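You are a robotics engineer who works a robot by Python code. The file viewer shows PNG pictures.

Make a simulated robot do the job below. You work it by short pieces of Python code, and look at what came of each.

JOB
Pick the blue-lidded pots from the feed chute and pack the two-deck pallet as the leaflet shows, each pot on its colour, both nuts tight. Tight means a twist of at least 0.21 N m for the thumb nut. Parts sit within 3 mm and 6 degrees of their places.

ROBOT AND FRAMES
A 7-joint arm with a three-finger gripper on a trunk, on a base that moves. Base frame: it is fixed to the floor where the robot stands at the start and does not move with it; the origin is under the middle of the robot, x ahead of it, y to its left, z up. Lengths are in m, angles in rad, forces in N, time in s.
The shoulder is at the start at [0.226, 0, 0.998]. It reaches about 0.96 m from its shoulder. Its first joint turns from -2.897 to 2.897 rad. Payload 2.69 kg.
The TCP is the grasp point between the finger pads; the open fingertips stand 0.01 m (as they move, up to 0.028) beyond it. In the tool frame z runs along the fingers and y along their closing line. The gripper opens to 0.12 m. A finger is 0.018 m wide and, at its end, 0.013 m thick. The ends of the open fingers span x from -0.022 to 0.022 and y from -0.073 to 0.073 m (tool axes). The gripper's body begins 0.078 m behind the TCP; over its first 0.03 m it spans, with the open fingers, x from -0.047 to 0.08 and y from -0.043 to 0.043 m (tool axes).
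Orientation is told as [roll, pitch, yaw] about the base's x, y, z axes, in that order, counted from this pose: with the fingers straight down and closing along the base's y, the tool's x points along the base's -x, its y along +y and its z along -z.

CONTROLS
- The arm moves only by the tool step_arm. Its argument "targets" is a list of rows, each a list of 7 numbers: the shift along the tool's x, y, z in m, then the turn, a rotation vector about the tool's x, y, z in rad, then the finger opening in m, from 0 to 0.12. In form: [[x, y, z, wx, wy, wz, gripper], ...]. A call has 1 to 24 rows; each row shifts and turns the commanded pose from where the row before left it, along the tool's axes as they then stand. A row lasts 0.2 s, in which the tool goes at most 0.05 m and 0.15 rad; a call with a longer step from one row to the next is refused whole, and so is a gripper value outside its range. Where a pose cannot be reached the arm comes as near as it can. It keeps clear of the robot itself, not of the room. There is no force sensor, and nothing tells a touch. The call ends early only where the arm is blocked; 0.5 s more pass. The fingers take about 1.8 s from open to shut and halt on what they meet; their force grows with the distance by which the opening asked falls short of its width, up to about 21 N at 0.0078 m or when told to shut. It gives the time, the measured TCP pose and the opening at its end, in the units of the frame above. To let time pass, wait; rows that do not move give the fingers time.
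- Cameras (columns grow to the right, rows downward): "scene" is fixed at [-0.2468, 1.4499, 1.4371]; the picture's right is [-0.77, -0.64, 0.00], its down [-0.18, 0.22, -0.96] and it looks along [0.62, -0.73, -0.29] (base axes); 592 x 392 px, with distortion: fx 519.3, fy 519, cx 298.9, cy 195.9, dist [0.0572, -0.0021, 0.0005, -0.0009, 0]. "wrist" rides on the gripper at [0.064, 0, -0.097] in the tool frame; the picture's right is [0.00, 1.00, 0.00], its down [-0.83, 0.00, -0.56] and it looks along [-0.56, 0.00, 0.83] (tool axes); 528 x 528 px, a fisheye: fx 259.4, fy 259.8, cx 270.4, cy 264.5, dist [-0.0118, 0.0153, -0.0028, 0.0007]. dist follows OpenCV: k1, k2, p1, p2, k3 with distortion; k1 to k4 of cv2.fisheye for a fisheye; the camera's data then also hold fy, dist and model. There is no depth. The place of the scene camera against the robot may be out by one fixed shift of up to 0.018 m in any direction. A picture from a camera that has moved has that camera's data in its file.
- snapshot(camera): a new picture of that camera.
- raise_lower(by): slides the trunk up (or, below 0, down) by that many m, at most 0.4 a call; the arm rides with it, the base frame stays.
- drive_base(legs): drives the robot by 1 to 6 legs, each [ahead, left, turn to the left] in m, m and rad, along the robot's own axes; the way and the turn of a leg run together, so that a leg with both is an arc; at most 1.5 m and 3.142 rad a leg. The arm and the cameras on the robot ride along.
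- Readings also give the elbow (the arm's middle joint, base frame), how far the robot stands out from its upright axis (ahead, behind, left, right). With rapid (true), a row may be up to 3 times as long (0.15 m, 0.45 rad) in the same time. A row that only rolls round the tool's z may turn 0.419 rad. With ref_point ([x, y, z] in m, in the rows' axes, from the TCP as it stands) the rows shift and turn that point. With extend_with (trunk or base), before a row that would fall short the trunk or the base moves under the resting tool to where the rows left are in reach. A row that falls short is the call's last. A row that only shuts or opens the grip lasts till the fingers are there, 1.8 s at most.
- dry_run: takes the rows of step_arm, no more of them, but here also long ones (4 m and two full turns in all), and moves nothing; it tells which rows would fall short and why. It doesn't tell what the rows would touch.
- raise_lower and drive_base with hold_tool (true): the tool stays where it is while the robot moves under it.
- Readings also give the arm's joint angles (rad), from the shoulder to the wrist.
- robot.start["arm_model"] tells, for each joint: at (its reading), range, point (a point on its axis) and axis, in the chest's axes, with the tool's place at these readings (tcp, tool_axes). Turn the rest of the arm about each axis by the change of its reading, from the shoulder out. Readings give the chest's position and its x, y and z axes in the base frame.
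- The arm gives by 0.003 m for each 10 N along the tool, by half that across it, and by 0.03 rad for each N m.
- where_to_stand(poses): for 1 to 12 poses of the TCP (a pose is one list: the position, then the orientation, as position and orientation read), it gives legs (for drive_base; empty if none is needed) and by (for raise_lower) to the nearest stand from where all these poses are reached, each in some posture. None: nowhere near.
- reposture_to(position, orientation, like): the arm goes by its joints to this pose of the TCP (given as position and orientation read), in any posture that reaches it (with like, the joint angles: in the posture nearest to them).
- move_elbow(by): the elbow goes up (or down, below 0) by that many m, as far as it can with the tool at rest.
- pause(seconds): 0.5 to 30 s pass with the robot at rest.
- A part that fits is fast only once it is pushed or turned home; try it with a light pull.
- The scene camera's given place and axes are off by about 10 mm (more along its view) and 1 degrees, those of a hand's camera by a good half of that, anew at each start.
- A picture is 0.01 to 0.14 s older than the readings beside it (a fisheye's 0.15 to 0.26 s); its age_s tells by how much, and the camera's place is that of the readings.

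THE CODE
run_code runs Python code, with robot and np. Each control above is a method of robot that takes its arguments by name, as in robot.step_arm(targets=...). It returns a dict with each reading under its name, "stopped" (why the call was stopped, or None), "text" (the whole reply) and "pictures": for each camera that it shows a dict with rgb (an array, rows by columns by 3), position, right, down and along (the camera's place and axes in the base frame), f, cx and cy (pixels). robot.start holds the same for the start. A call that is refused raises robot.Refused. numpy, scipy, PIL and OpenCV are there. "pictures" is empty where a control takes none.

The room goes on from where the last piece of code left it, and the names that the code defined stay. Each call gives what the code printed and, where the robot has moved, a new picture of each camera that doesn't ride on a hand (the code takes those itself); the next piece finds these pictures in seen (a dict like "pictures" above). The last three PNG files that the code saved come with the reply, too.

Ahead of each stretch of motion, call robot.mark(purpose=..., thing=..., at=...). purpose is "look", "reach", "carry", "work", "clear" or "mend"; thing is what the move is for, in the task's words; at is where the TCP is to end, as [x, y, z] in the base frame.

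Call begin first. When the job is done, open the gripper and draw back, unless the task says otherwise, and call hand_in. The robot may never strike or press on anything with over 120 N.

Request:
begin()

```text
The code runs in /workdir/runs/start0.
clock: 0.0
position: [0.3571, 0.3471, 1.1109]
orientation: [-0.001, 0.0, 0.0]
opening: 0.12
joint angles: [-0.164, 2.032, -0.949, 1.778, -0.932, 2.004, -0.906]
elbow: [0.5336, 0.0787, 1.1766]
trunk travel left (down, up): [-0.575, 0.038]
robot x, y, heading: [0.0005, 0.0028, -0.002]
stands out: [0.605, 0.306, 0.429, 0.306]
chest position: [0.1263, 0.0001, 0.9991]
chest axes: [[1.0, 0.0, 0.0], [0.0, 1.0, 0.0], [0.0, 0.0, 1.0]]
at 0 s; pictures: scene
```

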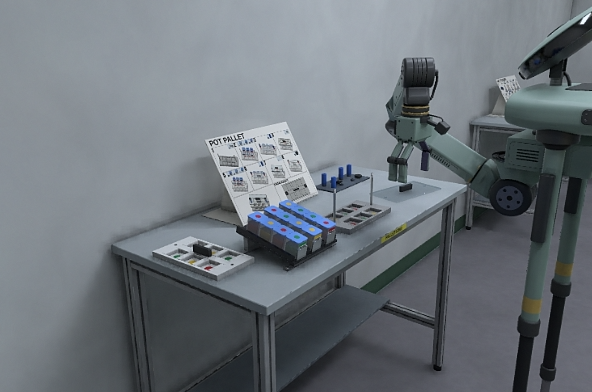

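```python
import cv2, json
from PIL import Image
print({k:(v if k not in('pictures',) else None) for k,v in robot.start.items()})
s=robot.snapshot(camera='scene'); w=robot.snapshot(camera='wrist')
p=s['pictures']['scene']; print({k:v for k,v in p.items() if k!='rgb'})
q=w['pictures']['wrist']; print({k:v for k,v in q.items() if k!='rgb'})
im=Image.fromarray(p['rgb']).crop((130,100,470,320)).resize((1360,880),Image.BICUBIC); im.save('a.png')
Image.fromarray(q['rgb']).resize((1056,1056),Image.BICUBIC).save('b.png')
```

```text
{'stopped': None, 'text': 'clock: 0.0\nposition: [0.3571, 0.3471, 1.1109]\norientation: [-0.001, 0.0, 0.0]\nopening: 0.12\njoint angles: [-0.164, 2.032, -0.949, 1.778, -0.932, 2.004, -0.906]\nelbow: [0.5336, 0.0787, 1.1766]\ntrunk travel left (down, up): [-0.575, 0.038]\nrobot x, y, heading: [0.0005, 0.0028, -0.002]\nstands out: [0.605, 0.306, 0.429, 0.306]\nchest position: [0.1263, 0.0001, 0.9991]\nchest axes: [[1.0, 0.0, 0.0], [0.0, 1.0, 0.0], [0.0, 0.0, 1.0]]', 'clock': 0.0, 'position': [0.3571, 0.3471, 1.1109], 'orientation': [-0.001, 0.0, 0.0], 'opening': 0.12, 'joint angles': [-0.164, 2.032, -0.949, 1.778, -0.932, 2.004, -0.906], 'elbow': [0.5336, 0.0787, 1.1766], 'trunk travel left (down, up)': [-0.575, 0.038], 'robot x, y, heading': [0.0005, 0.0028, -0.002], 'stands out': [0.605, 0.306, 0.429, 0.306], 'chest position': [0.1263, 0.0001, 0.9991], 'chest axes': [[1.0, 0.0, 0.0], [0.0, 1.0, 0.0], [0.0, 0.0, 1.0]], 'pictures': None, 'arm_model': {'at': [-0.16336, 2.03087, -0.94946, 1.77762, -0.93131, 2.00329, -0.90548], 'range': [[-2.86234, 2.86234], [-1.15192, 2.16421], [-2.56563, 2.56563], [0.03491, 2.56563], [-2.86234, 2.86234], [-2.00713, 2.00713], [-3.00197, 3.00197]], 'point': [[0.1, 0.0, 0.1], [0.1, 0.0, 0.0], [0.1955, 0.0157, 0.0479], [0.4046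, 0.0793, 0.1782], [0.3678, 0.1721, 0.2456], [0.2306, 0.3469, 0.3483], [0.2305, 0.3469, 0.2783]], 'axis': [[0.0, 0.0, -1.0], [0.1626, -0.9867, 0.0], [0.8841, 0.1457, 0.4439], [-0.2615, -0.6331, 0.7286], [-0.5605, 0.7141, 0.4193], [-0.7865, -0.6175, 0.0003], [-0.0004, 0.0, -1.0]], 'slides': [False, False, False, False, False, False, False], 'tcp': [0.2305, 0.3469, 0.1129], 'tool_axes': [[-1.0, -0.0004, 0.0004], [-0.0004, 1.0, 0.0], [-0.0004, 0.0, -1.0]]}}
{'position': array([-0.2468,  1.4499,  1.4371]), 'right': array([-0.7662, -0.6426,  0.    ]), 'down': array([-0.1834,  0.2187, -0.9584]), 'along': array([ 0.6159, -0.7343, -0.2854]), 'f': 519.3, 'cx': 298.9, 'cy': 195.9, 'fy': 519.0, 'dist': array([ 0.0572, -0.0021,  0.0005, -0.0009,  0.    ]), 'model': 'radial', 'age_s': 0.11}
{'position': array([0.2929, 0.3463, 1.2076]), 'right': array([-0.0053,  1.    , -0.0024]), 'down': array([0.8306, 0.0057, 0.5568]), 'along': array([ 0.5568,  0.001 , -0.8306]), 'f': 259.4, 'cx': 270.4, 'cy': 264.5, 'fy': 259.8, 'dist': array([-0.0118,  0.0153, -0.0028,  0.0007]), 'model': 'fisheye', 'age_s': 0.224}
at 0 s; pictures: a.png, b.png
```

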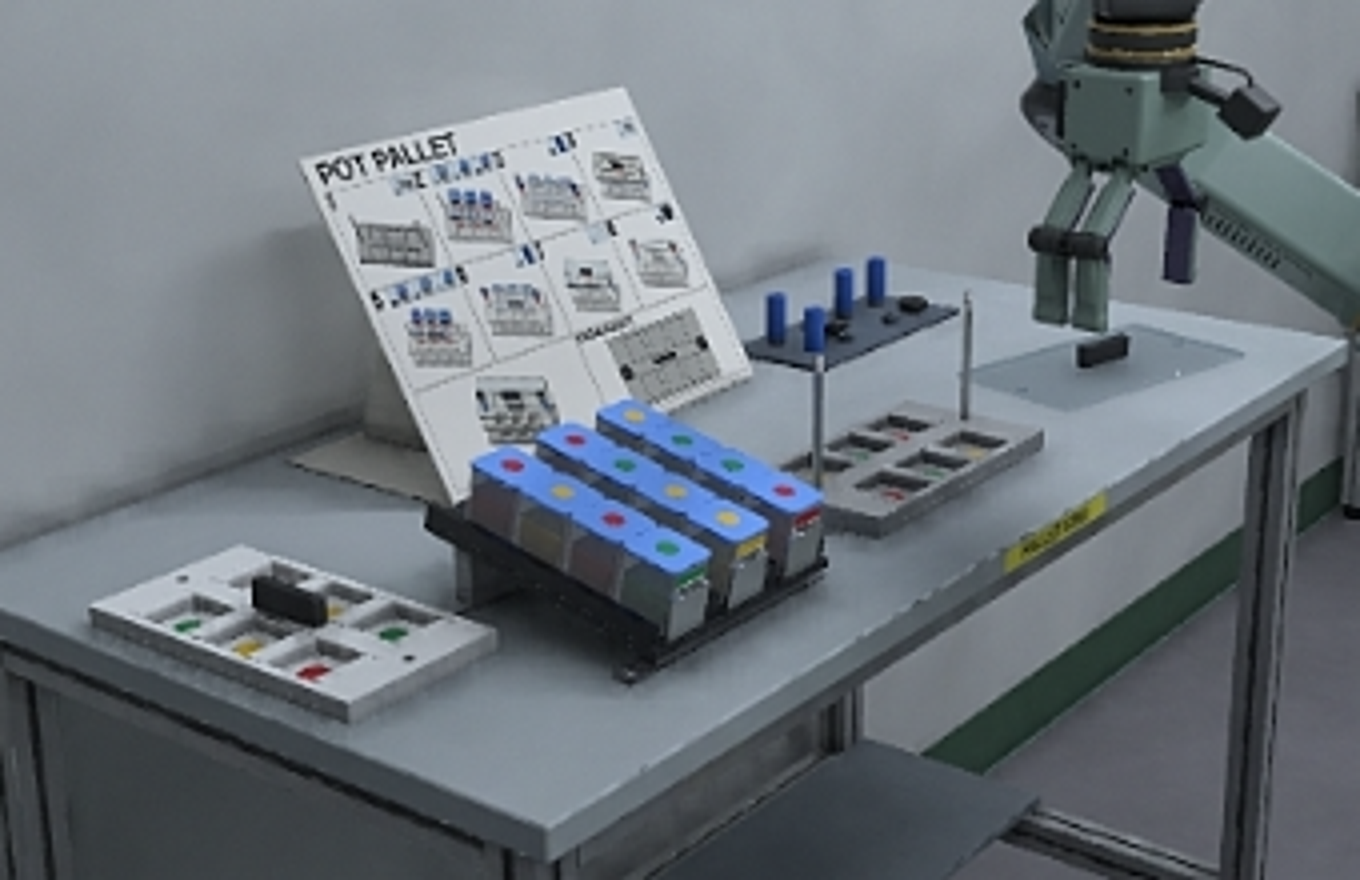

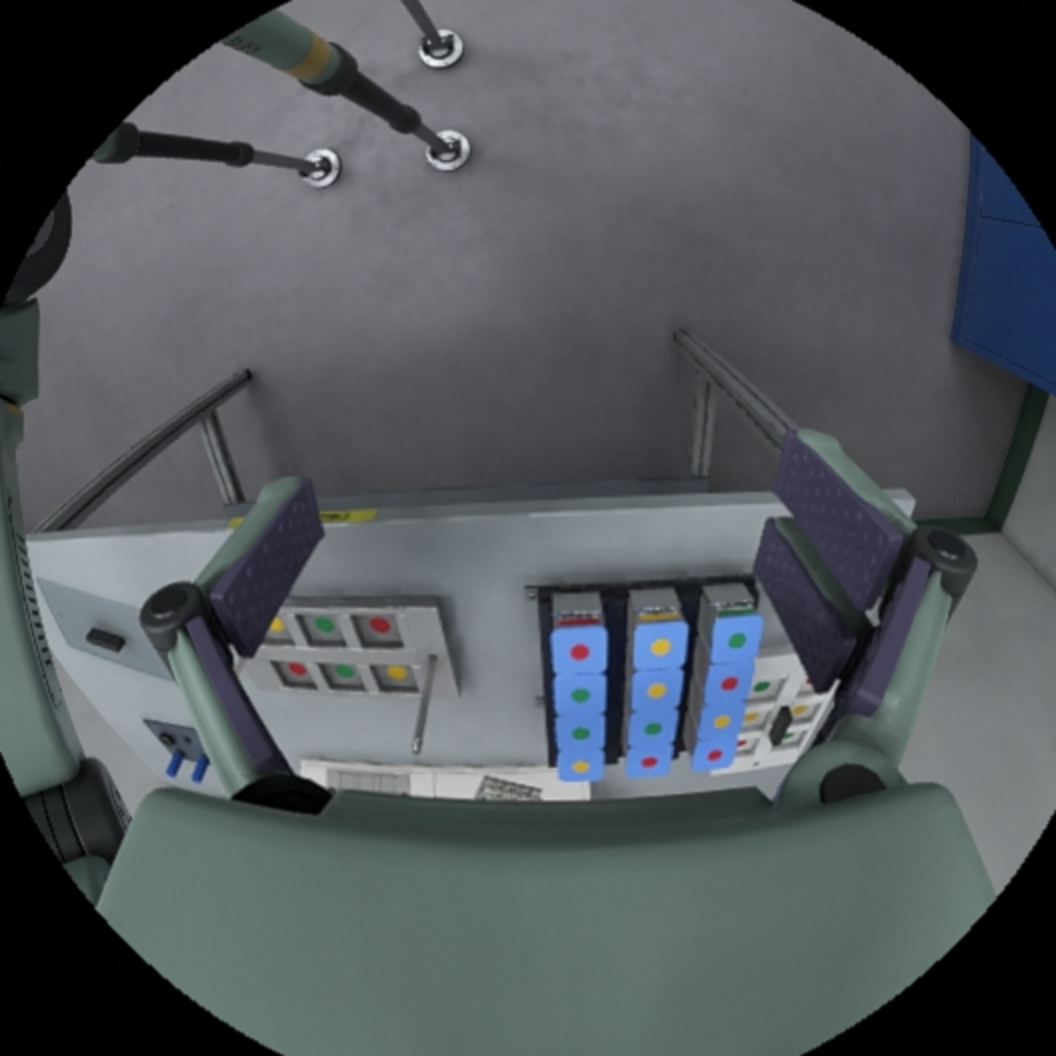

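```python
from scipy.spatial.transform import Rotation as Rot
from scipy.optimize import least_squares
def camR(c): return np.array([c['right'],c['down'],c['along']],float)  # rows
def Kof(c): return np.array([[c['f'],0,c['cx']],[0,c['fy'],c['cy']],[0,0,1.]])
def ray(c,uv):
    uv=np.array(uv,float).reshape(-1,1,2)
    if c['model']=='fisheye':
        xd=(uv[:,0,0]-c['cx'])/c['f']; yd=(uv[:,0,1]-c['cy'])/c['fy']
        td=np.hypot(xd,yd); t=td.copy(); k=c['dist']
        for _ in range(20): t=td/(1+k[0]*t**2+k[1]*t**4+k[2]*t**6+k[3]*t**8)
        s=np.sin(t)/np.maximum(td,1e-9)
        d=np.stack([xd*s,yd*s,np.cos(t)],1)
    else:
        n=cv2.undistortPoints(uv,Kof(c),np.array(c['dist']))[:,0]
        d=np.c_[n,np.ones(len(n))]; d/=np.linalg.norm(d,axis=1)[:,None]
    r=d@camR(c); r/=np.linalg.norm(r,axis=1)[:,None]
    return r
def proj(c,P):
    P=np.array(P,float).reshape(-1,3); X=(P-c['position'])@camR(c).T
    if c['model']=='fisheye':
        r=np.hypot(X[:,0],X[:,1]); t=np.arctan2(r,X[:,2]); k=c['dist']
        td=t*(1+k[0]*t**2+k[1]*t**4+k[2]*t**6+k[3]*t**8)
        s=td/np.maximum(r,1e-12)
        return np.c_[c['cx']+c['f']*X[:,0]*s,c['cy']+c['fy']*X[:,1]*s]
    return cv2.projectPoints(X,np.zeros(3),np.zeros(3),Kof(c),np.array(c['dist']))[0][:,0]
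def onz(c,uv,z):
    r=ray(c,uv); t=(z-c['position'][2])/r[:,2]; return c['position']+r*t[:,None]
def tri(obs):
    A=np.zeros((3,3));b=np.zeros(3)
    for c,uv in obs:
        d=ray(c,uv)[0]; M=np.eye(3)-np.outer(d,d); A+=M;b+=M@c['position']
    P=np.linalg.solve(A,b)
    return P,[np.round(proj(c,P)[0]-np.array(uv),1) for c,uv in obs]
S0=p;W0=q
def sc(u,v): return (130+(u+.5)/4-.5,100+(v+.5)/4-.5)
def wr(u,v): return ((u+.5)/2-.5,(v+.5)/2-.5)
np.set_printoptions(precision=4,suppress=True,linewidth=150)
pts={'L3 front green':((667,548),(737,640)),'L3 back red':((512,466),(714,755)),'L2 front y':((728,518),(660,647)),'L1 front red':((784,491),(580,652)),'L1 back y':((635,415),(581,767)),
'rod top':((819,355),(416,750)),'rod base':((819,490),(432,657)),'table corner':((548,830),(914,490)),'base red':((897,494),(380,625)),'handle':((1102,345),(105,640)),'deck handle':((290,585),(783,725))}
for k,(a,b) in pts.items(): print(k,*tri([(S0,sc(*a)),(W0,wr(*b))]))
```

```text
L3 front green [0.563  0.4934 0.9533] [array([0.3, 0.4]), array([0.2, 0.8])]
L3 back red [0.6913 0.5019 0.9795] [array([0.7, 1.7]), array([0.3, 2.7])]
L2 front y [0.562  0.4322 0.9572] [array([0.1, 0.2]), array([0.1, 0.5])]
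L1 front red [0.56   0.374  0.9615] [array([-0., -0.]), array([ 0., -0.])]
L1 back y [0.6857 0.3816 0.9877] [array([0.7, 1.6]), array([0.2, 3. ])]
rod top [0.6128 0.2594 1.0193] [array([0.8, 1.5]), array([0.2, 3.5])]
rod base [0.6167 0.2552 0.9175] [array([-0.1, -0.1]), array([-0. , -0.2])]
table corner [0.481  0.6919 0.8624] [array([0.8, 0.8]), array([0.4, 1.4])]
base red [0.5767 0.216  0.9159] [array([-1.1, -1.1]), array([-0.6, -2.7])]
handle [ 0.547  -0.0268  0.9873] [array([-2.1, -1.4]), array([-1.3, -4.5])]
deck handle [0.7735 0.627  0.9065] [array([1.6, 3.2]), array([0.6, 4. ])]
at 0 s; pictures: none, as the robot has not moved
```

```python
print(tri([(S0,sc(752,375)),(W0,wr(302,762))]))
for z in (0.87,0.89):
    print(z)
    print('scene',onz(S0,[sc(752,378),sc(455,503),sc(548,830),sc(1355,345),sc(880,258),sc(350,722),sc(497,655),sc(90,625),sc(1243,353),sc(1070,408),sc(975,372),sc(1135,325),sc(745,350),sc(958,312),sc(820,372)],z))
    print('wrist',onz(W0,[wr(302,762),wr(590,768),wr(914,492),wr(530,515),wr(230,530),wr(105,645),wr(143,720)],z))
Image.fromarray(S0['rgb']).crop((195,112,325,230)).resize((1170,1062),Image.LANCZOS).save('a.png')
Image.fromarray(S0['rgb']).crop((305,150,450,240)).resize((1305,810),Image.LANCZOS).save('b.png')
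```

```text
(array([0.8338, 0.0563, 0.9186]), [array([0.4, 0.8]), array([-0. ,  1.3])])
0.87
scene [[ 0.937  -0.0742  0.87  ]
 [ 0.9004  0.3595  0.87  ]
 [ 0.4754  0.7004  0.87  ]
 [ 0.5407 -0.5623  0.87  ]
 [ 1.1345 -0.577   0.87  ]
 [ 0.6629  0.6797  0.87  ]
 [ 0.6644  0.5499  0.87  ]
 [ 0.9149  0.6918  0.87  ]
 [ 0.6139 -0.4617  0.87  ]
 [ 0.6523 -0.1852  0.87  ]
 [ 0.783  -0.2305  0.87  ]
 [ 0.7494 -0.491   0.87  ]
 [ 1.0045 -0.1491  0.87  ]
 [ 0.9223 -0.4177  0.87  ]
 [ 0.8989 -0.1333  0.87  ]]
wrist [[ 0.9165  0.0106  0.87  ]
 [ 0.8832  0.4105  0.87  ]
 [ 0.4762  0.6831  0.87  ]
 [ 0.5059  0.3379  0.87  ]
 [ 0.5217  0.067   0.87  ]
 [ 0.7104 -0.2405  0.87  ]
 [ 0.8849 -0.2799  0.87  ]]
0.89
scene [[ 0.8952 -0.0205  0.89  ]
 [ 0.86    0.398   0.89  ]
 [ 0.4499  0.7268  0.89  ]
 [ 0.5129 -0.4913  0.89  ]
 [ 1.0858 -0.5055  0.89  ]
 [ 0.6308  0.7069  0.89  ]
 [ 0.6322  0.5817  0.89  ]
 [ 0.8739  0.7185  0.89  ]
 [ 0.5836 -0.3943  0.89  ]
 [ 0.6206 -0.1275  0.89  ]
 [ 0.7467 -0.1713  0.89  ]
 [ 0.7142 -0.4226  0.89  ]
 [ 0.9603 -0.0927  0.89  ]
 [ 0.881  -0.3519  0.89  ]
 [ 0.8585 -0.0775  0.89  ]]
wrist [[ 0.8796  0.0305  0.89  ]
 [ 0.8483  0.4067  0.89  ]
 [ 0.4653  0.6631  0.89  ]
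 [ 0.4932  0.3384  0.89  ]
 [ 0.5081  0.0835  0.89  ]
 [ 0.6857 -0.2057  0.89  ]
 [ 0.8498 -0.2428  0.89  ]]
at 0 s; pictures: a.png, b.png
```

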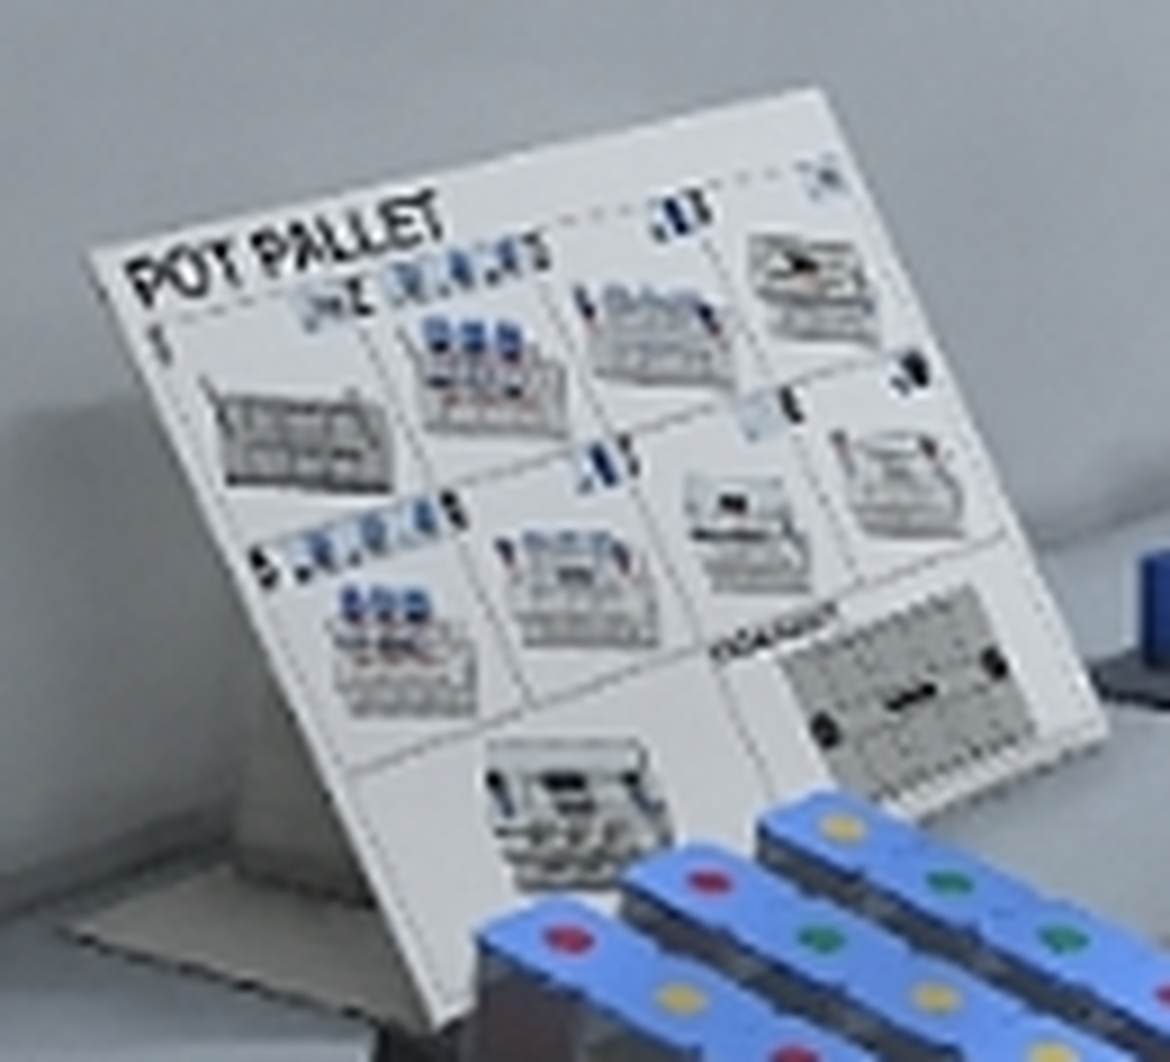

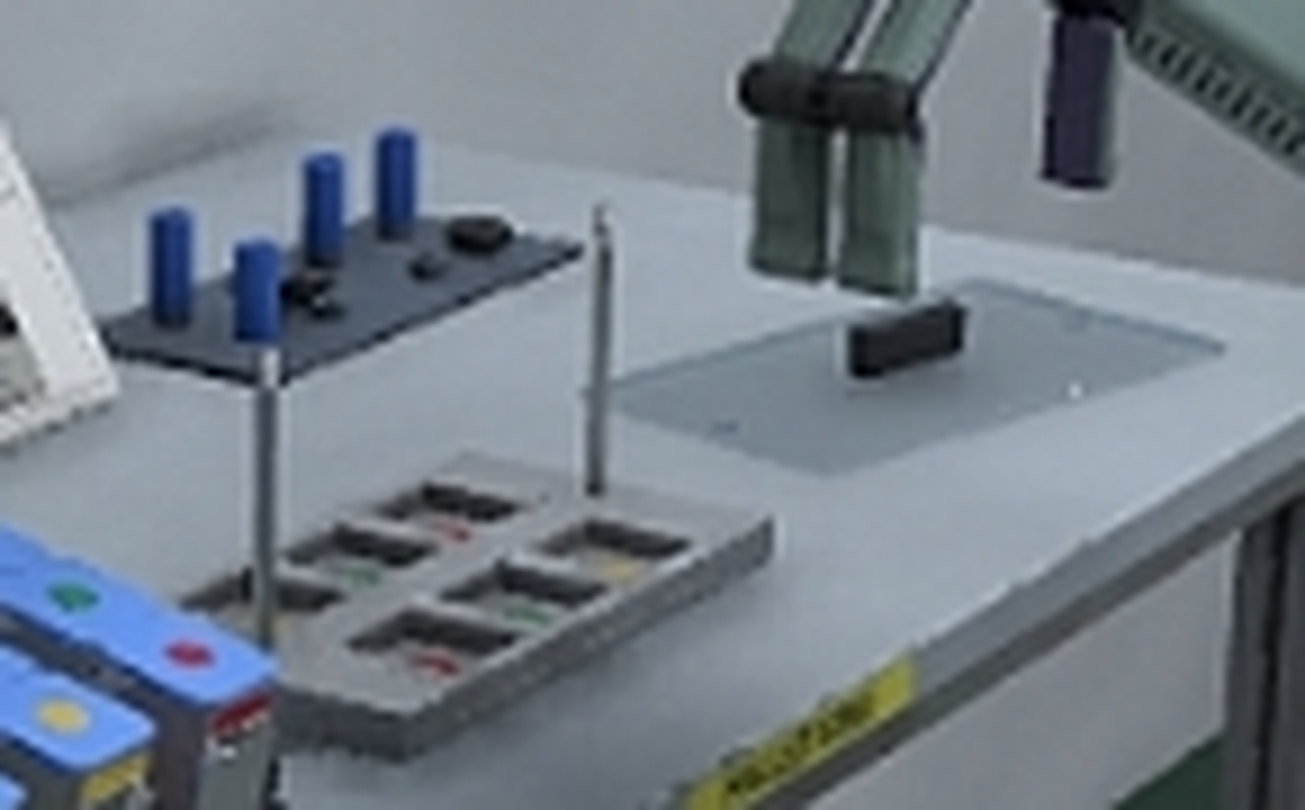

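```python
import pickle,time
R0=np.diag([-1.,1,-1])
def Rof(o): return Rot.from_euler('xyz',o).as_matrix()@R0
def oof(R): return Rot.from_matrix(R@R0).as_euler('xyz')
ST={'last':robot.start,'g':0.12}
def cur(): 
    r=ST['last']; return np.array(r['position']),Rof(r['orientation'])
def mkrows(wps,start=None,g0=None,v=0.04,wv=0.12):
    """wps: list of dict(p,o or R,g,v,n)"""
    p,R=cur() if start is None else start; g=ST['g'] if g0 is None else g0
    rows=[]
    for w in wps:
        p1=np.array(w.get('p',p),float); R1=w['R'] if 'R' in w else (Rof(w['o']) if 'o' in w else R); g1=w.get('g',g)
        rv=Rot.from_matrix(R.T@R1).as_rotvec()
        n=int(max(w.get('n',1),np.ceil(np.linalg.norm(p1-p)/w.get('v',v)-1e-9),np.ceil(np.linalg.norm(rv)/w.get('wv',wv)-1e-9)))
        pp,RR=p,R
        for i in range(1,n+1):
            pi=p+(p1-p)*i/n; Ri=R@Rot.from_rotvec(rv*i/n).as_matrix()
            rows.append([*(RR.T@(pi-pp)),*(rv/n),g1]); pp,RR=pi,Ri
        p,R,g=p1,R1,g1
    return [[float(x) for x in r] for r in rows],(p,R,g)
def brief(r):
    print('t',r['clock'],'p',r['position'],'o',r['orientation'],'open',r['opening'],'q',r['joint angles'],'elb',r['elbow'],'stopped',r['stopped'])
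def go(wps,start=None,quiet=False,**kw):
    rows,end=mkrows(wps,start=start)
    for i in range(0,len(rows),24):
        r=robot.step_arm(targets=rows[i:i+24],**kw); ST['last']=r
        if r['stopped']: print('STOPPED',r['text']); break
    ST['g']=end[2]; ST['cmd']=end[:2]
    if not quiet:
        brief(r); print('  err mm',np.round((np.array(r['position'])-end[0])*1e3,1),'rot',np.round(Rot.from_matrix(Rof(r['orientation'])@end[1].T).as_rotvec(),4))
    return r
def dry(wps,**kw):
    rows,end=mkrows(wps,**kw); r=robot.dry_run(targets=rows[:24]); print(len(rows),r['text']); return r
PICS={}
def snap(name,cam='wrist'):
    r=robot.snapshot(camera=cam); c=dict(r['pictures'][cam]); 
    c['tcp']=np.array(r.get('position',ST['last']['position'])); c['ori']=np.array(r.get('orientation',ST['last']['orientation'])); c['open']=r.get('opening')
    PICS[name]=c; return c
def show(c,fn='a.png',box=None,k=2,pts=None):
    im=Image.fromarray(c['rgb']); 
    if box is None: box=(0,0,im.size[0],im.size[1])
    im=im.crop(box).resize((int((box[2]-box[0])*k),int((box[3]-box[1])*k)),Image.BICUBIC)
    if pts is not None:
        a=np.array(im)
        for u,v in pts: cv2.circle(a,(int(round(((u-box[0]+.5)*k-.5)*16)),int(round(((v-box[1]+.5)*k-.5)*16))),24,(255,0,255),-1,cv2.LINE_AA,4)
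        im=Image.fromarray(a)
    im.save(fn)
W0=snap('w0'); print(W0['tcp'],W0['ori'],W0['position'])
dry([dict(p=[0.58,0.28,1.13],o=[0,-0.3,0]),dict(p=[0.85,0.2,1.11],o=[0,-0.65,0])])
```

```text
[0.3571 0.3471 1.1109] [-0.001  0.     0.   ] [0.2929 0.3463 1.2076]
14 every row is in reach
at 0 s; pictures: scene
```

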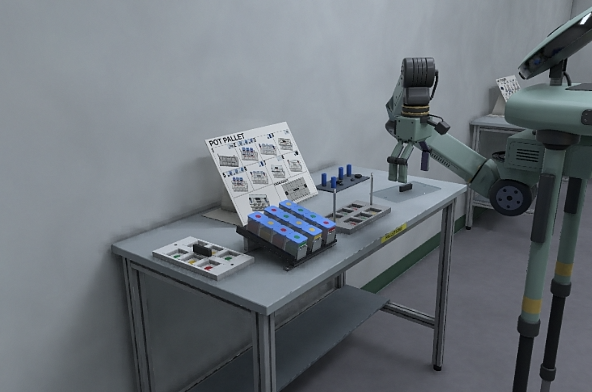

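```python
robot.mark(purpose='look',thing='leaflet',at=[0.62,0.26,1.11])
go([dict(p=[0.62,0.26,1.11],o=[0,-0.35,0])])
c=snap('w1'); show(c)
```

```text
t 2.0 p [0.6201, 0.2611, 1.1112] o [0.001, -0.345, -0.001] open 0.12 q [0.295, 2.019, -1.033, 1.7, -1.384, 1.986, -1.639] elb [0.5371, -0.062, 1.1695] stopped None
  err mm [0.1 1.1 1.2] rot [ 0.0009  0.005  -0.0007]
at 2 s; pictures: scene, a.png
```

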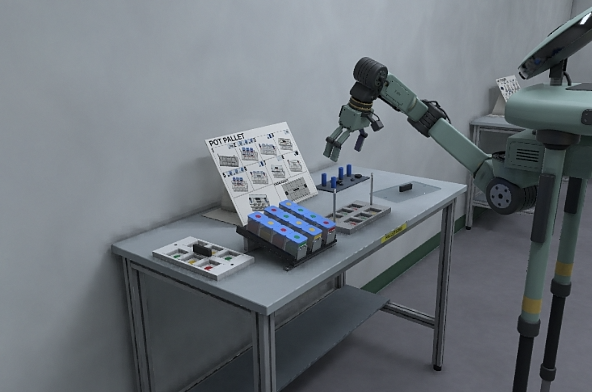

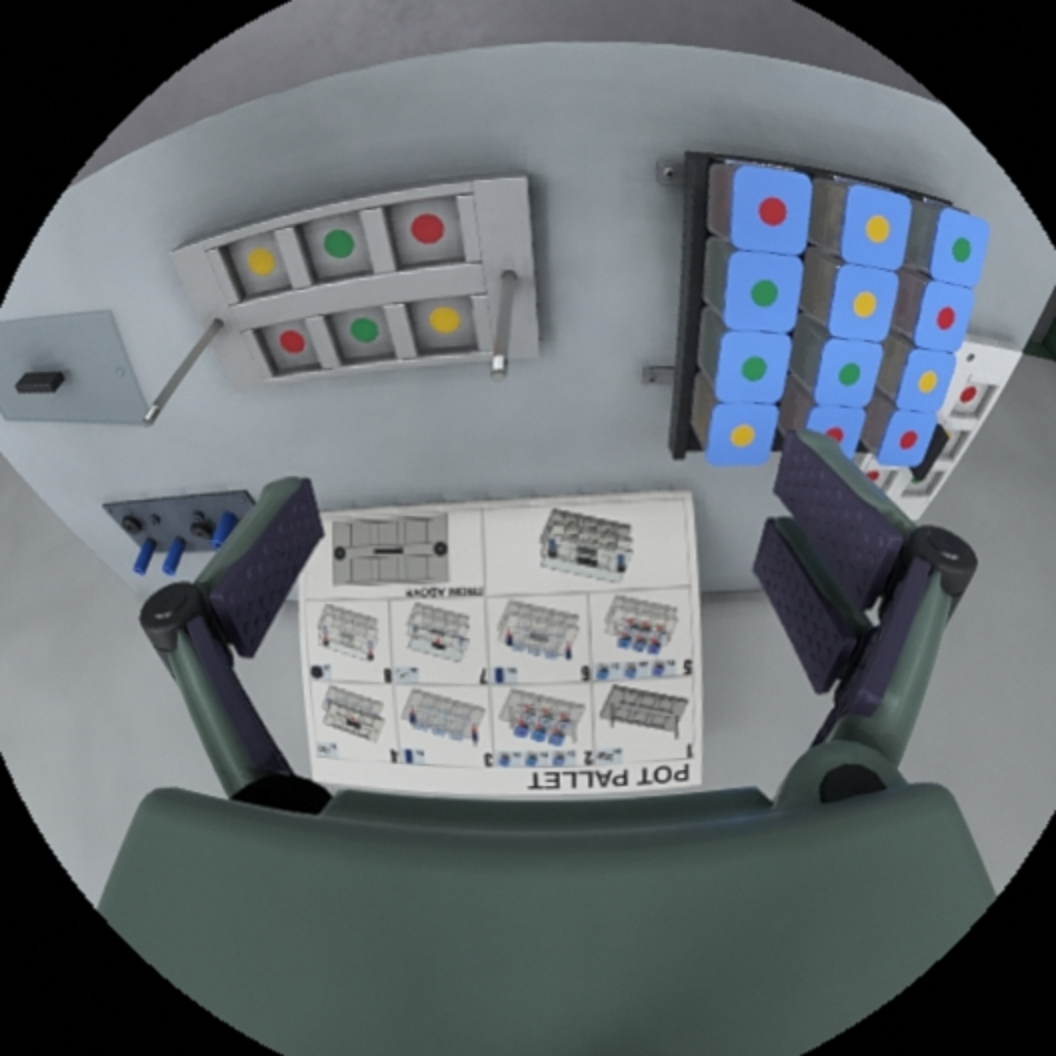

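```python
W1=PICS['w1']
print('BR',tri([(W0,wr(302,762)),(W1,wr(298,513))]))
print('BL',tri([(S0,sc(455,503)),(W1,wr(692,492))]))
print('TL',tri([(S0,sc(300,160)),(W1,wr(703,790))]))
print('TR',tri([(S0,sc(625,88)),(W1,wr(315,795))]))
for k,(a,b) in {'L1f':((580,652),(772,211)),'L2f':((660,647),(877,229)),'L3f':((737,640),(961,249)),'L1b':((581,767),(742,435)),'red':((380,625),(427,228)),'green':((324,624),(338,243)),'y2':((397,672),(444,319)),'r2':((297,668),(292,341)),'rodtop':((416,750),(498,374)),'rodbase':((432,657),(509,274))}.items():
    print(k,*tri([(W0,wr(*a)),(W1,wr(*b))]))
```

```text
BR (array([0.9236, 0.0055, 0.8665]), [array([-0.4,  0. ]), array([ 0.6, -0.1])])
BL (array([0.8656, 0.3934, 0.8883]), [array([-0.2, -0.3]), array([-0.1, -0.6])])
TL (array([1.0098, 0.4086, 1.1325]), [array([0.2, 3.1]), array([-0.3,  5. ])])
TR (array([0.9858, 0.055 , 1.1495]), [array([-0.4,  3.1]), array([-1.7,  5.6])])
L1f [0.6022 0.3785 0.9228] [array([0., 0.]), array([-0.1, -0. ])]
L2f [0.5984 0.4442 0.9229] [array([0.3, 0.2]), array([-0.4, -0.4])]
L3f [0.5943 0.511  0.9223] [array([0.2, 0.2]), array([-0.3, -0.3])]
L1b [0.7379 0.3861 0.9517] [array([-0., -0.]), array([0., 0.])]
red [0.6457 0.1871 0.8527] [array([-0.1, -0. ]), array([0.2, 0. ])]
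green [0.6496 0.1241 0.8518] [array([-0.1, -0. ]), array([0.2, 0. ])]
y2 [0.7186 0.1907 0.8511] [array([-0.2, -0.1]), array([0.3, 0.1])]
r2 [0.7263 0.0654 0.8506] [array([-0.2,  0. ]), array([ 0.2, -0. ])]
rodtop [0.6817 0.2391 0.9715] [array([-0.,  0.]), array([0., 0.])]
rodbase [0.6774 0.2389 0.8639] [array([0.3, 0.1]), array([-0.4, -0.1])]
at 2 s; pictures: none, as the robot has not moved
```

```python
robot.mark(purpose='look',thing='leaflet',at=[0.89,0.2,1.06])
go([dict(p=[0.89,0.2,1.06],o=[0,-0.65,0])])
c=snap('w2'); show(c)
```

```text
t 4.1 p [0.8889, 0.2002, 1.0599] o [0.002, -0.65, -0.001] open 0.12 q [0.339, 1.899, -1.3, 1.319, -1.864, 1.555, -2.159] elb [0.5533, -0.0823, 1.1228] stopped None
  err mm [-1.1  0.2 -0.1] rot [ 0.0016 -0.      0.0002]
at 4 s; pictures: scene, a.png
```

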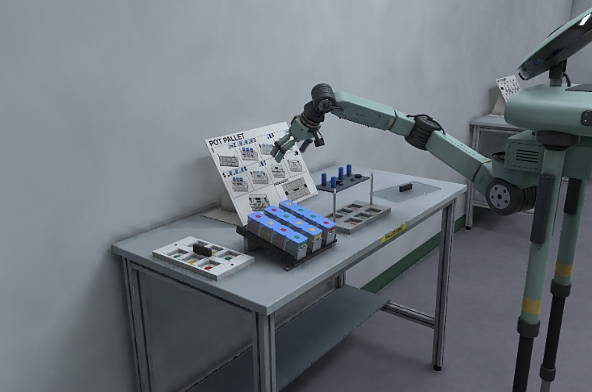

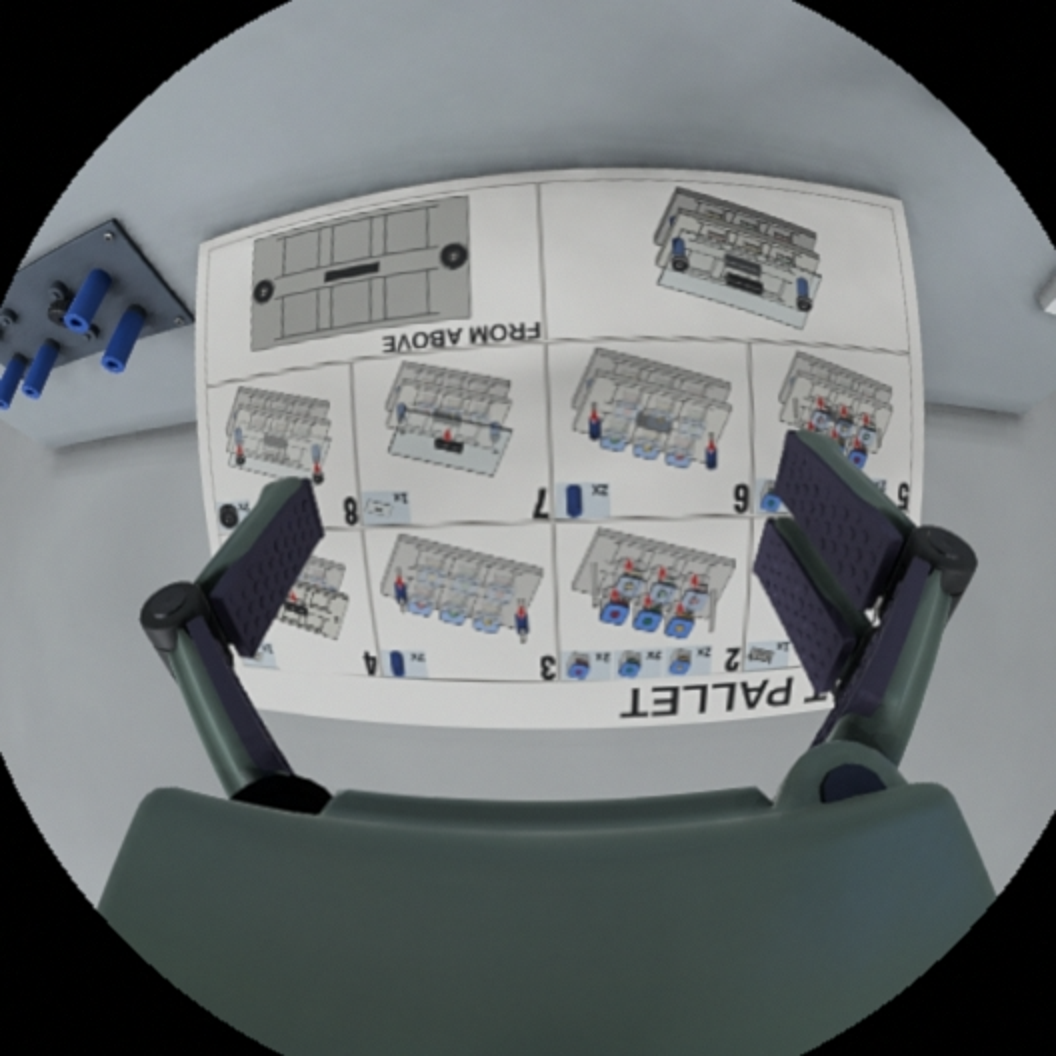

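```python
W2=PICS['w2']
BR,e=tri([(W1,wr(298,513)),(W2,wr(198,244))]);print(BR,e)
BL,e=tri([(W1,wr(692,492)),(W2,wr(902,199))]);print(BL,e)
T,e=tri([(W1,wr(489,681)),(W2,wr(553,520))]);print(T,e)
def rect(c,O,ex,ey,w,h,res=0.0004,interp=cv2.INTER_CUBIC):
    nx,ny=int(round(w/res)),int(round(h/res))
    X,Y=np.meshgrid((np.arange(nx))*res,(np.arange(ny))*res)
    P=np.array(O)+X[...,None]*np.array(ex)+Y[...,None]*np.array(ey)
    uv=proj(c,P.reshape(-1,3)).reshape(ny,nx,2).astype(np.float32)
    return cv2.remap(c['rgb'],uv[...,0],uv[...,1],interp)
ex=(BR-BL)/np.linalg.norm(BR-BL); up=T-BL; up-=ex*(up@ex); up/=np.linalg.norm(up)
Image.fromarray(rect(W2,BL+up*0.31,ex,-up,0.41,0.32,0.00028,cv2.INTER_LANCZOS4)).save('a.png')
Image.fromarray(rect(W1,BL+up*0.31,ex,-up,0.41,0.32,0.0004,cv2.INTER_LANCZOS4)).save('b.png')
show(W2,'c.png',(0,100,110,215),9)
```

```text
[ 0.95   -0.0144  0.8474] [array([-0.8,  0.6]), array([ 1.3, -1.1])]
[0.9139 0.4119 0.8469] [array([-0.3, -0.4]), array([0.5, 0.8])]
[1.0394 0.2065 0.9998] [array([0. , 1.1]), array([-0.1, -2.2])]
at 4 s; pictures: a.png, b.png, c.png
```

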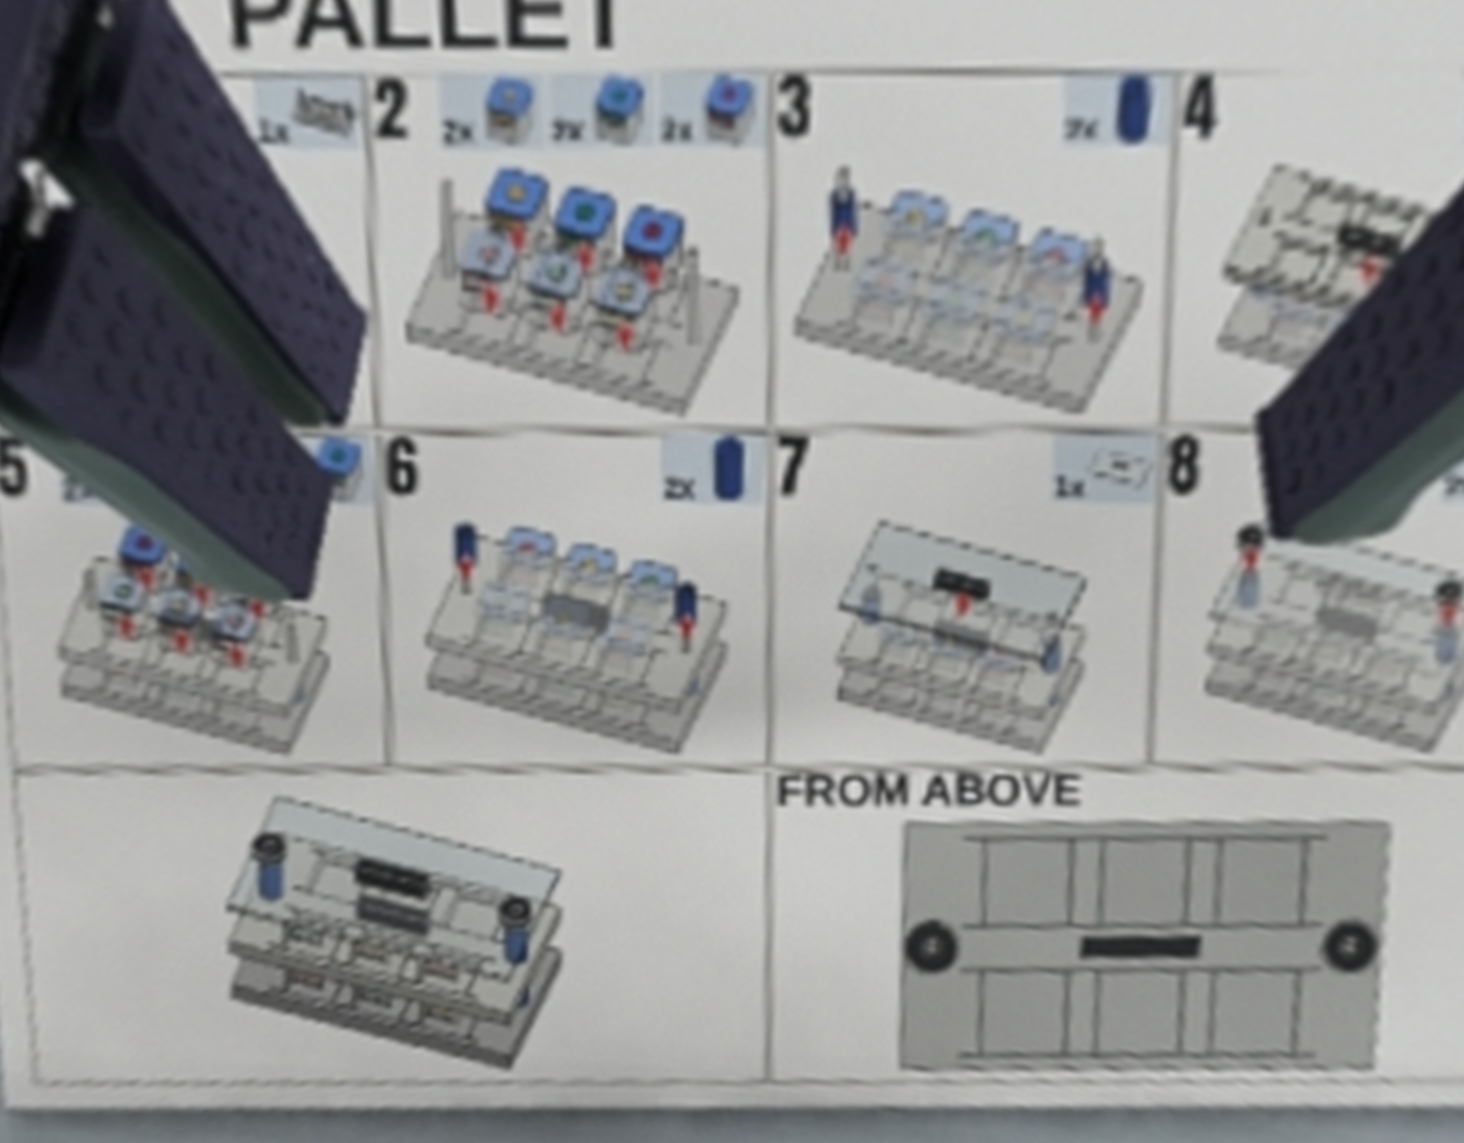

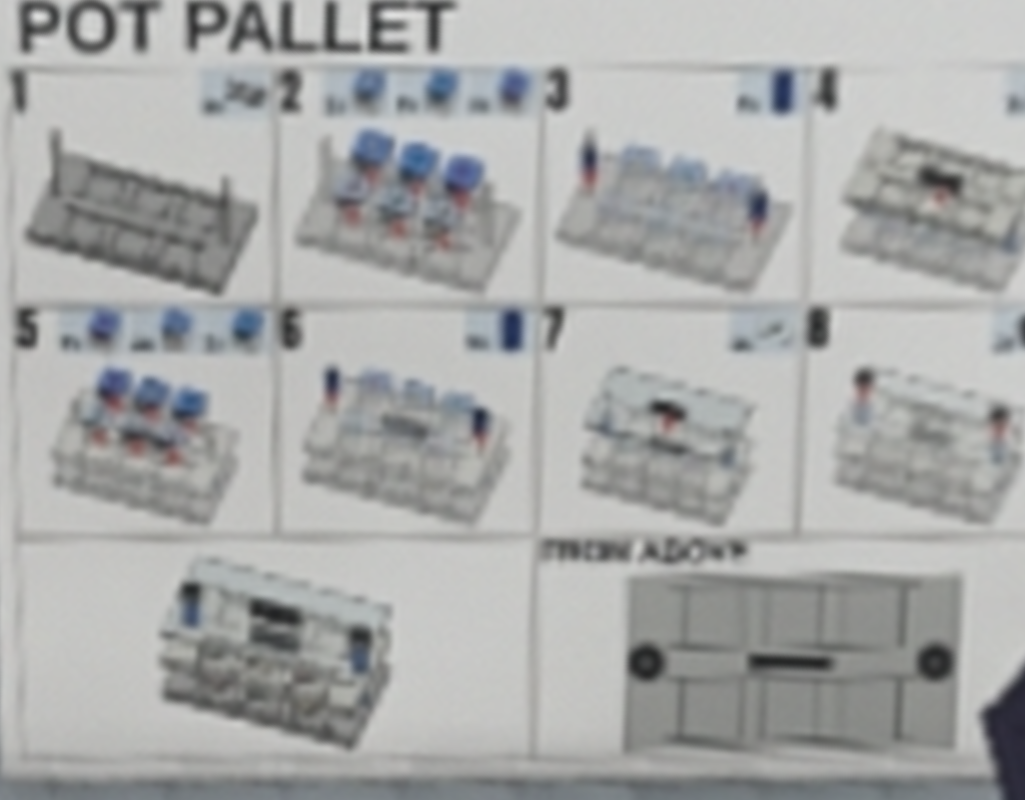

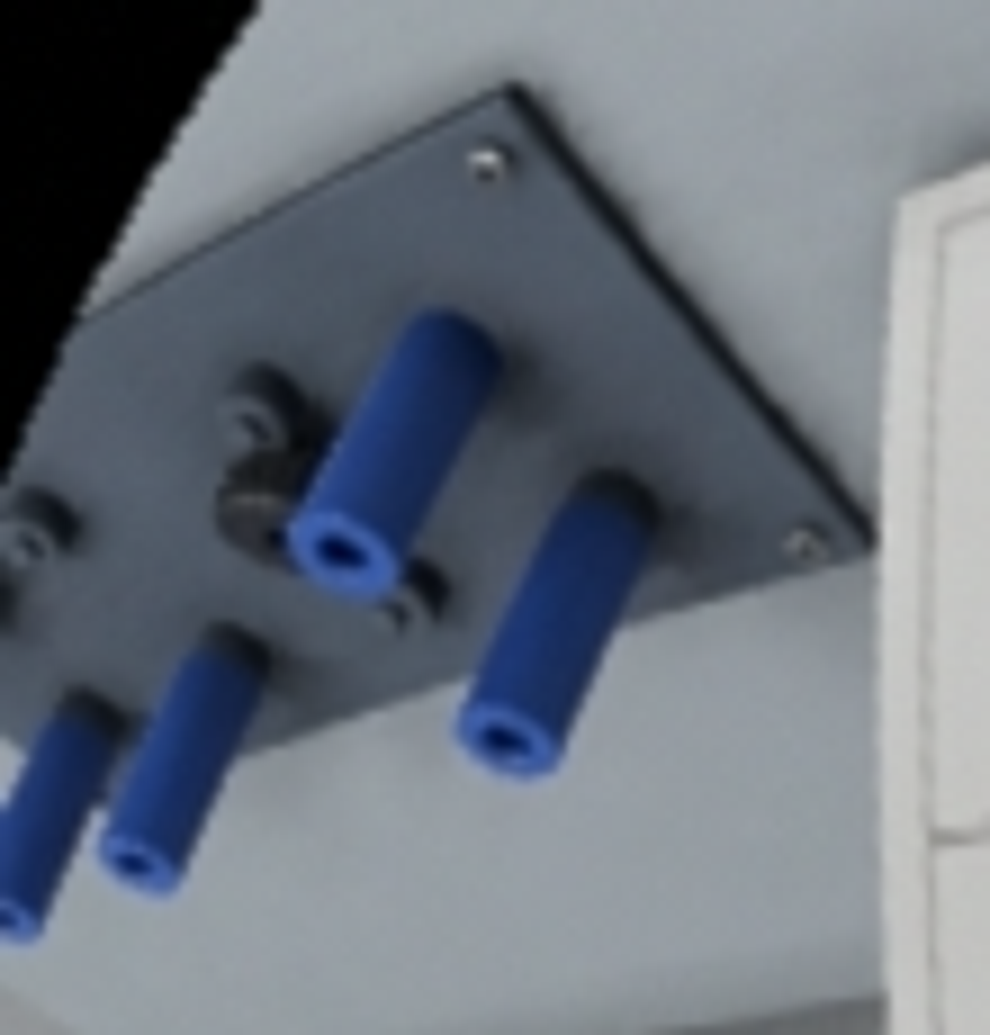

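```python
def top(c,z,x0,x1,y0,y1,res=0.0003,grid=0.01,fn=None,pts=None):
    # picture: right=+y, down=+x (as wrist camera)
    a=rect(c,[x0,y0,z],[0,1,0],[1,0,0],y1-y0,x1-x0,res).copy()
    if grid:
        for x in np.arange(np.ceil(x0/grid)*grid,x1,grid):
            v=int(round((x-x0)/res)); cv2.line(a,(0,v),(8,v),(255,255,0),1); cv2.putText(a,'%.2f'%x,(9,v+4),0,0.35,(255,255,0),1)
        for y in np.arange(np.ceil(y0/grid)*grid,y1,grid):
            u=int(round((y-y0)/res)); cv2.line(a,(u,0),(u,8),(255,255,0),1); cv2.putText(a,'%.2f'%y,(u-14,20),0,0.33,(255,255,0),1)
    if pts is not None:
        for P in pts: cv2.drawMarker(a,(int(round((P[1]-y0)/res)),int(round((P[0]-x0)/res))),(255,0,255),cv2.MARKER_CROSS,9,1)
    if fn: Image.fromarray(a).save(fn)
    return a
top(W1,0.863,0.59,0.78,-0.03,0.28,0.00025,fn='a.png')
def toolpts(c,pts): return c['tcp']+np.array(pts)@Rof(c['ori']).T
fp=[[x,y,0.01] for x,y in[(0.009,-0.06),(-0.009,-0.06),(0.022,0.06),(0.004,0.06),(-0.004,0.06),(-0.022,0.06)]]+[[0,0,0]]
show(W1,'b.png',(60,190,500,400),3,proj(W1,toolpts(W1,fp)))
a=top(W1,0.923,0.56,0.78,0.32,0.56,0.00025,fn='c.png')
for c in (W0,W1,W2):
    R=Rof(c['ori']); print((c['position']-c['tcp'])@R, (camR(c)@R).ravel())
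```

```text
[ 0.0642 -0.0009 -0.0967] [ 0.0053  1.      0.0014 -0.8306  0.0051 -0.5568 -0.5568  0.0018  0.8306]
[ 0.0632 -0.0004 -0.0957] [ 0.0012  1.      0.0016 -0.8311  0.0019 -0.5562 -0.5562 -0.0007  0.8311]
[ 0.0645 -0.0002 -0.0953] [ 0.0029  1.      0.0008 -0.831   0.0028 -0.5564 -0.5564  0.0009  0.831 ]
at 4 s; pictures: a.png, b.png, c.png
```

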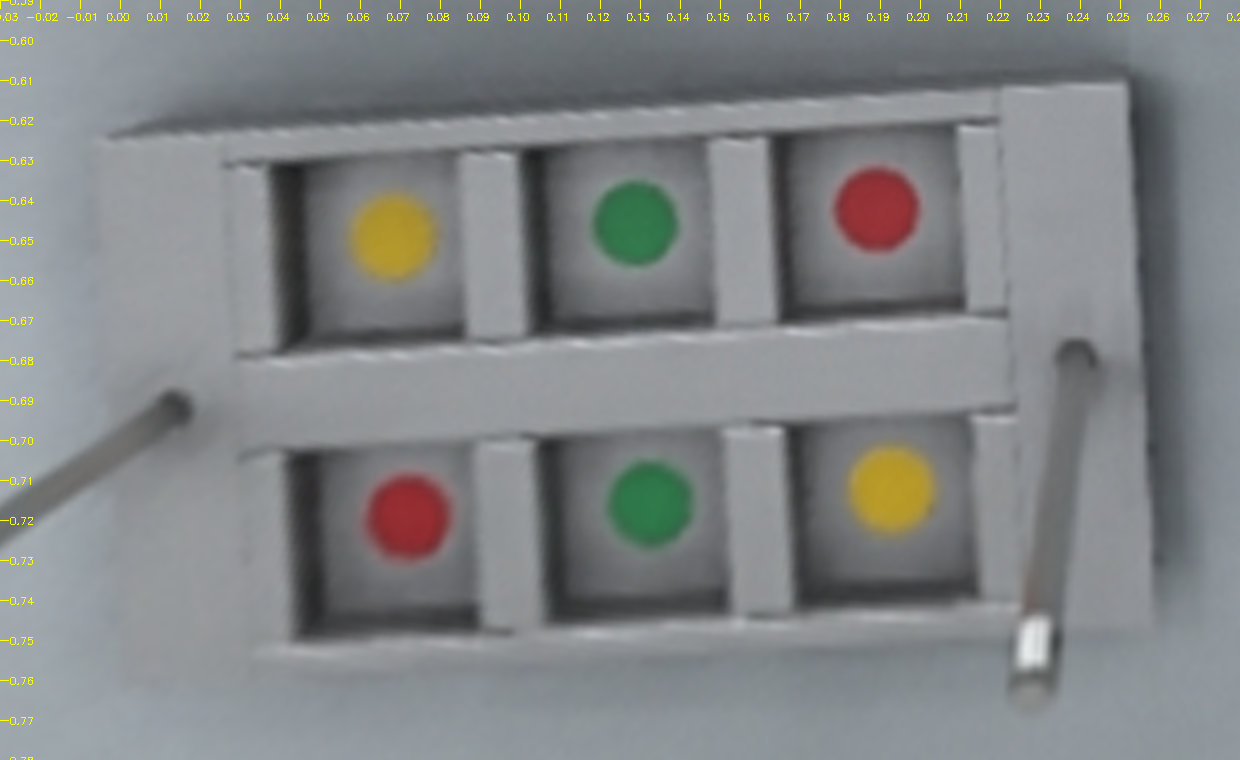

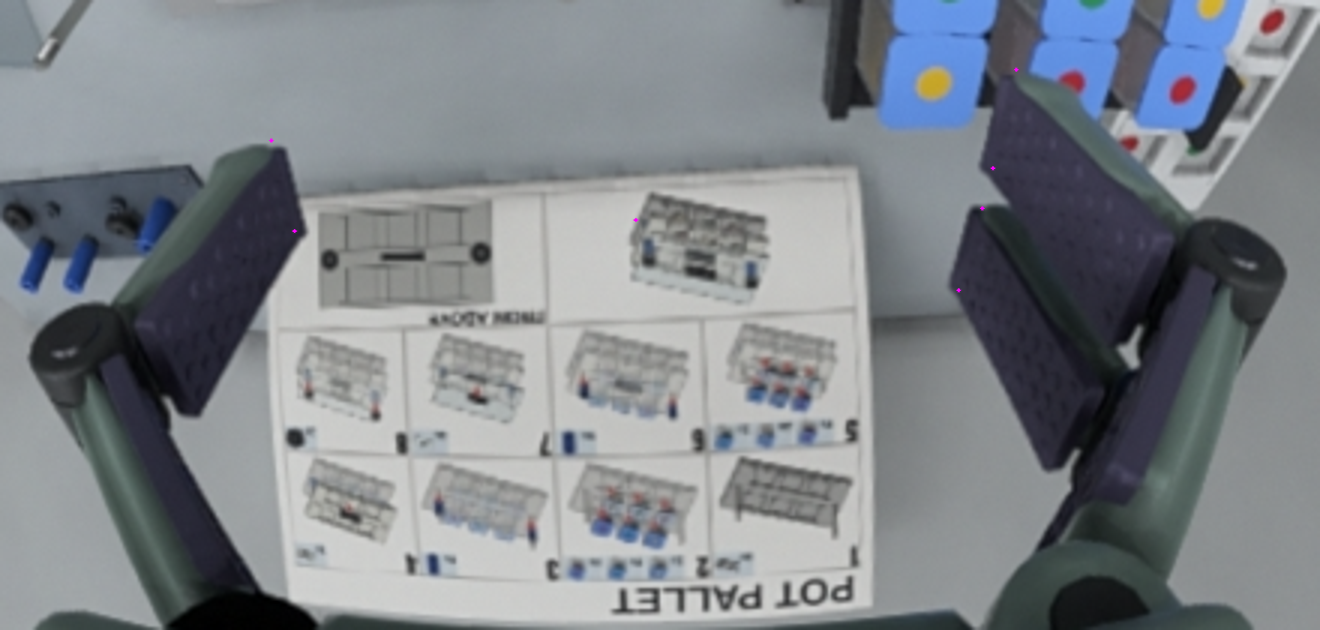

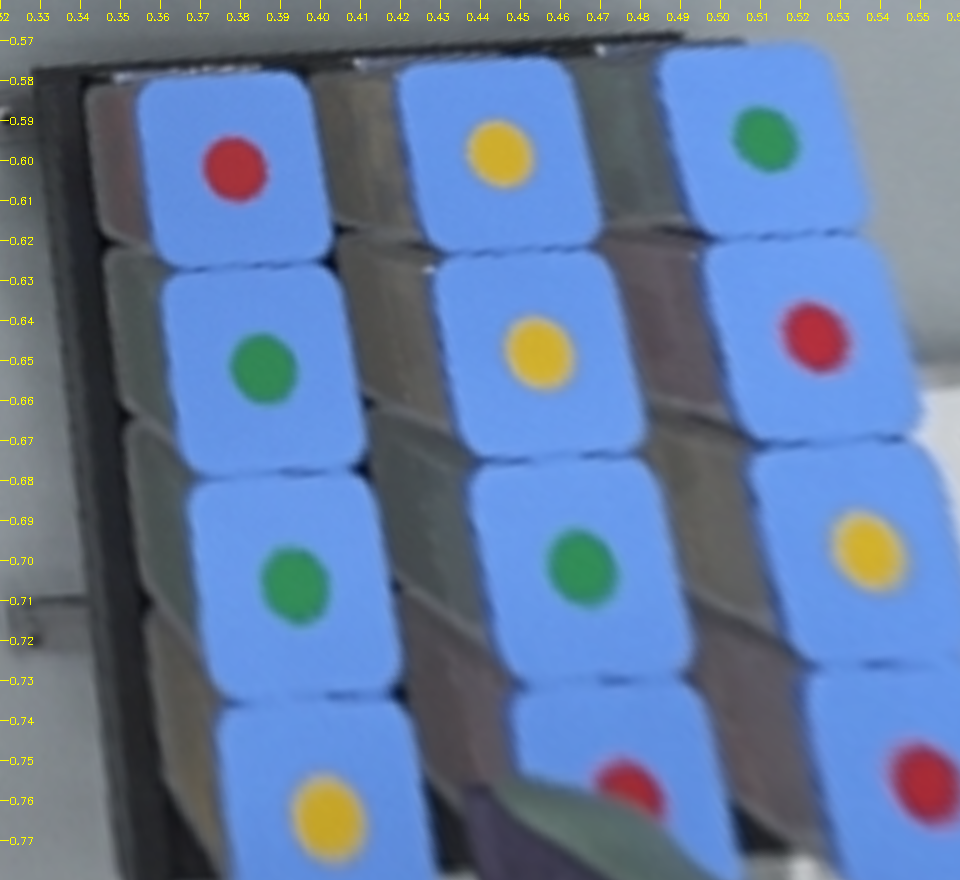

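```python
YAW=0.059
def Rtilt(yaw,pitch): return Rot.from_euler('xyz',[0,pitch,yaw]).as_matrix()@R0
RC=Rtilt(YAW,-0.21); nC=-RC[:,2]
lid=np.array([0.6022,0.3785,0.9228])
robot.mark(purpose='reach',thing='red pot, front of the right lane',at=list(lid+nC*0.006))
go([dict(p=[0.72,0.31,1.05],o=[0,-0.3,0.03],g=0.08)])
c=snap('w3'); show(c,'a.png')
go([dict(p=lid+nC*0.07,R=RC,g=0.054)])
c=snap('w4'); show(c,'b.png')
```

```text
t 5.8 p [0.7207, 0.3094, 1.0494] o [-0.002, -0.306, 0.027] open 0.0802 q [0.136, 1.92, -1.223, 1.415, -1.569, 1.874, -1.873] elb [0.5613, -0.0155, 1.1317] stopped None
  err mm [ 0.7 -0.6 -0.6] rot [-0.0017 -0.0061 -0.0036]
t 7.2 p [0.5864, 0.376, 0.9923] o [-0.004, -0.212, 0.066] open 0.0539 q [0.021, 1.902, -1.279, 1.669, -1.419, 1.831, -1.52] elb [0.5637, 0.0279, 1.1247] stopped None
  err mm [-1.2 -1.6  1. ] rot [-0.0038 -0.0022  0.0062]
at 7 s; pictures: scene, a.png, b.png
```

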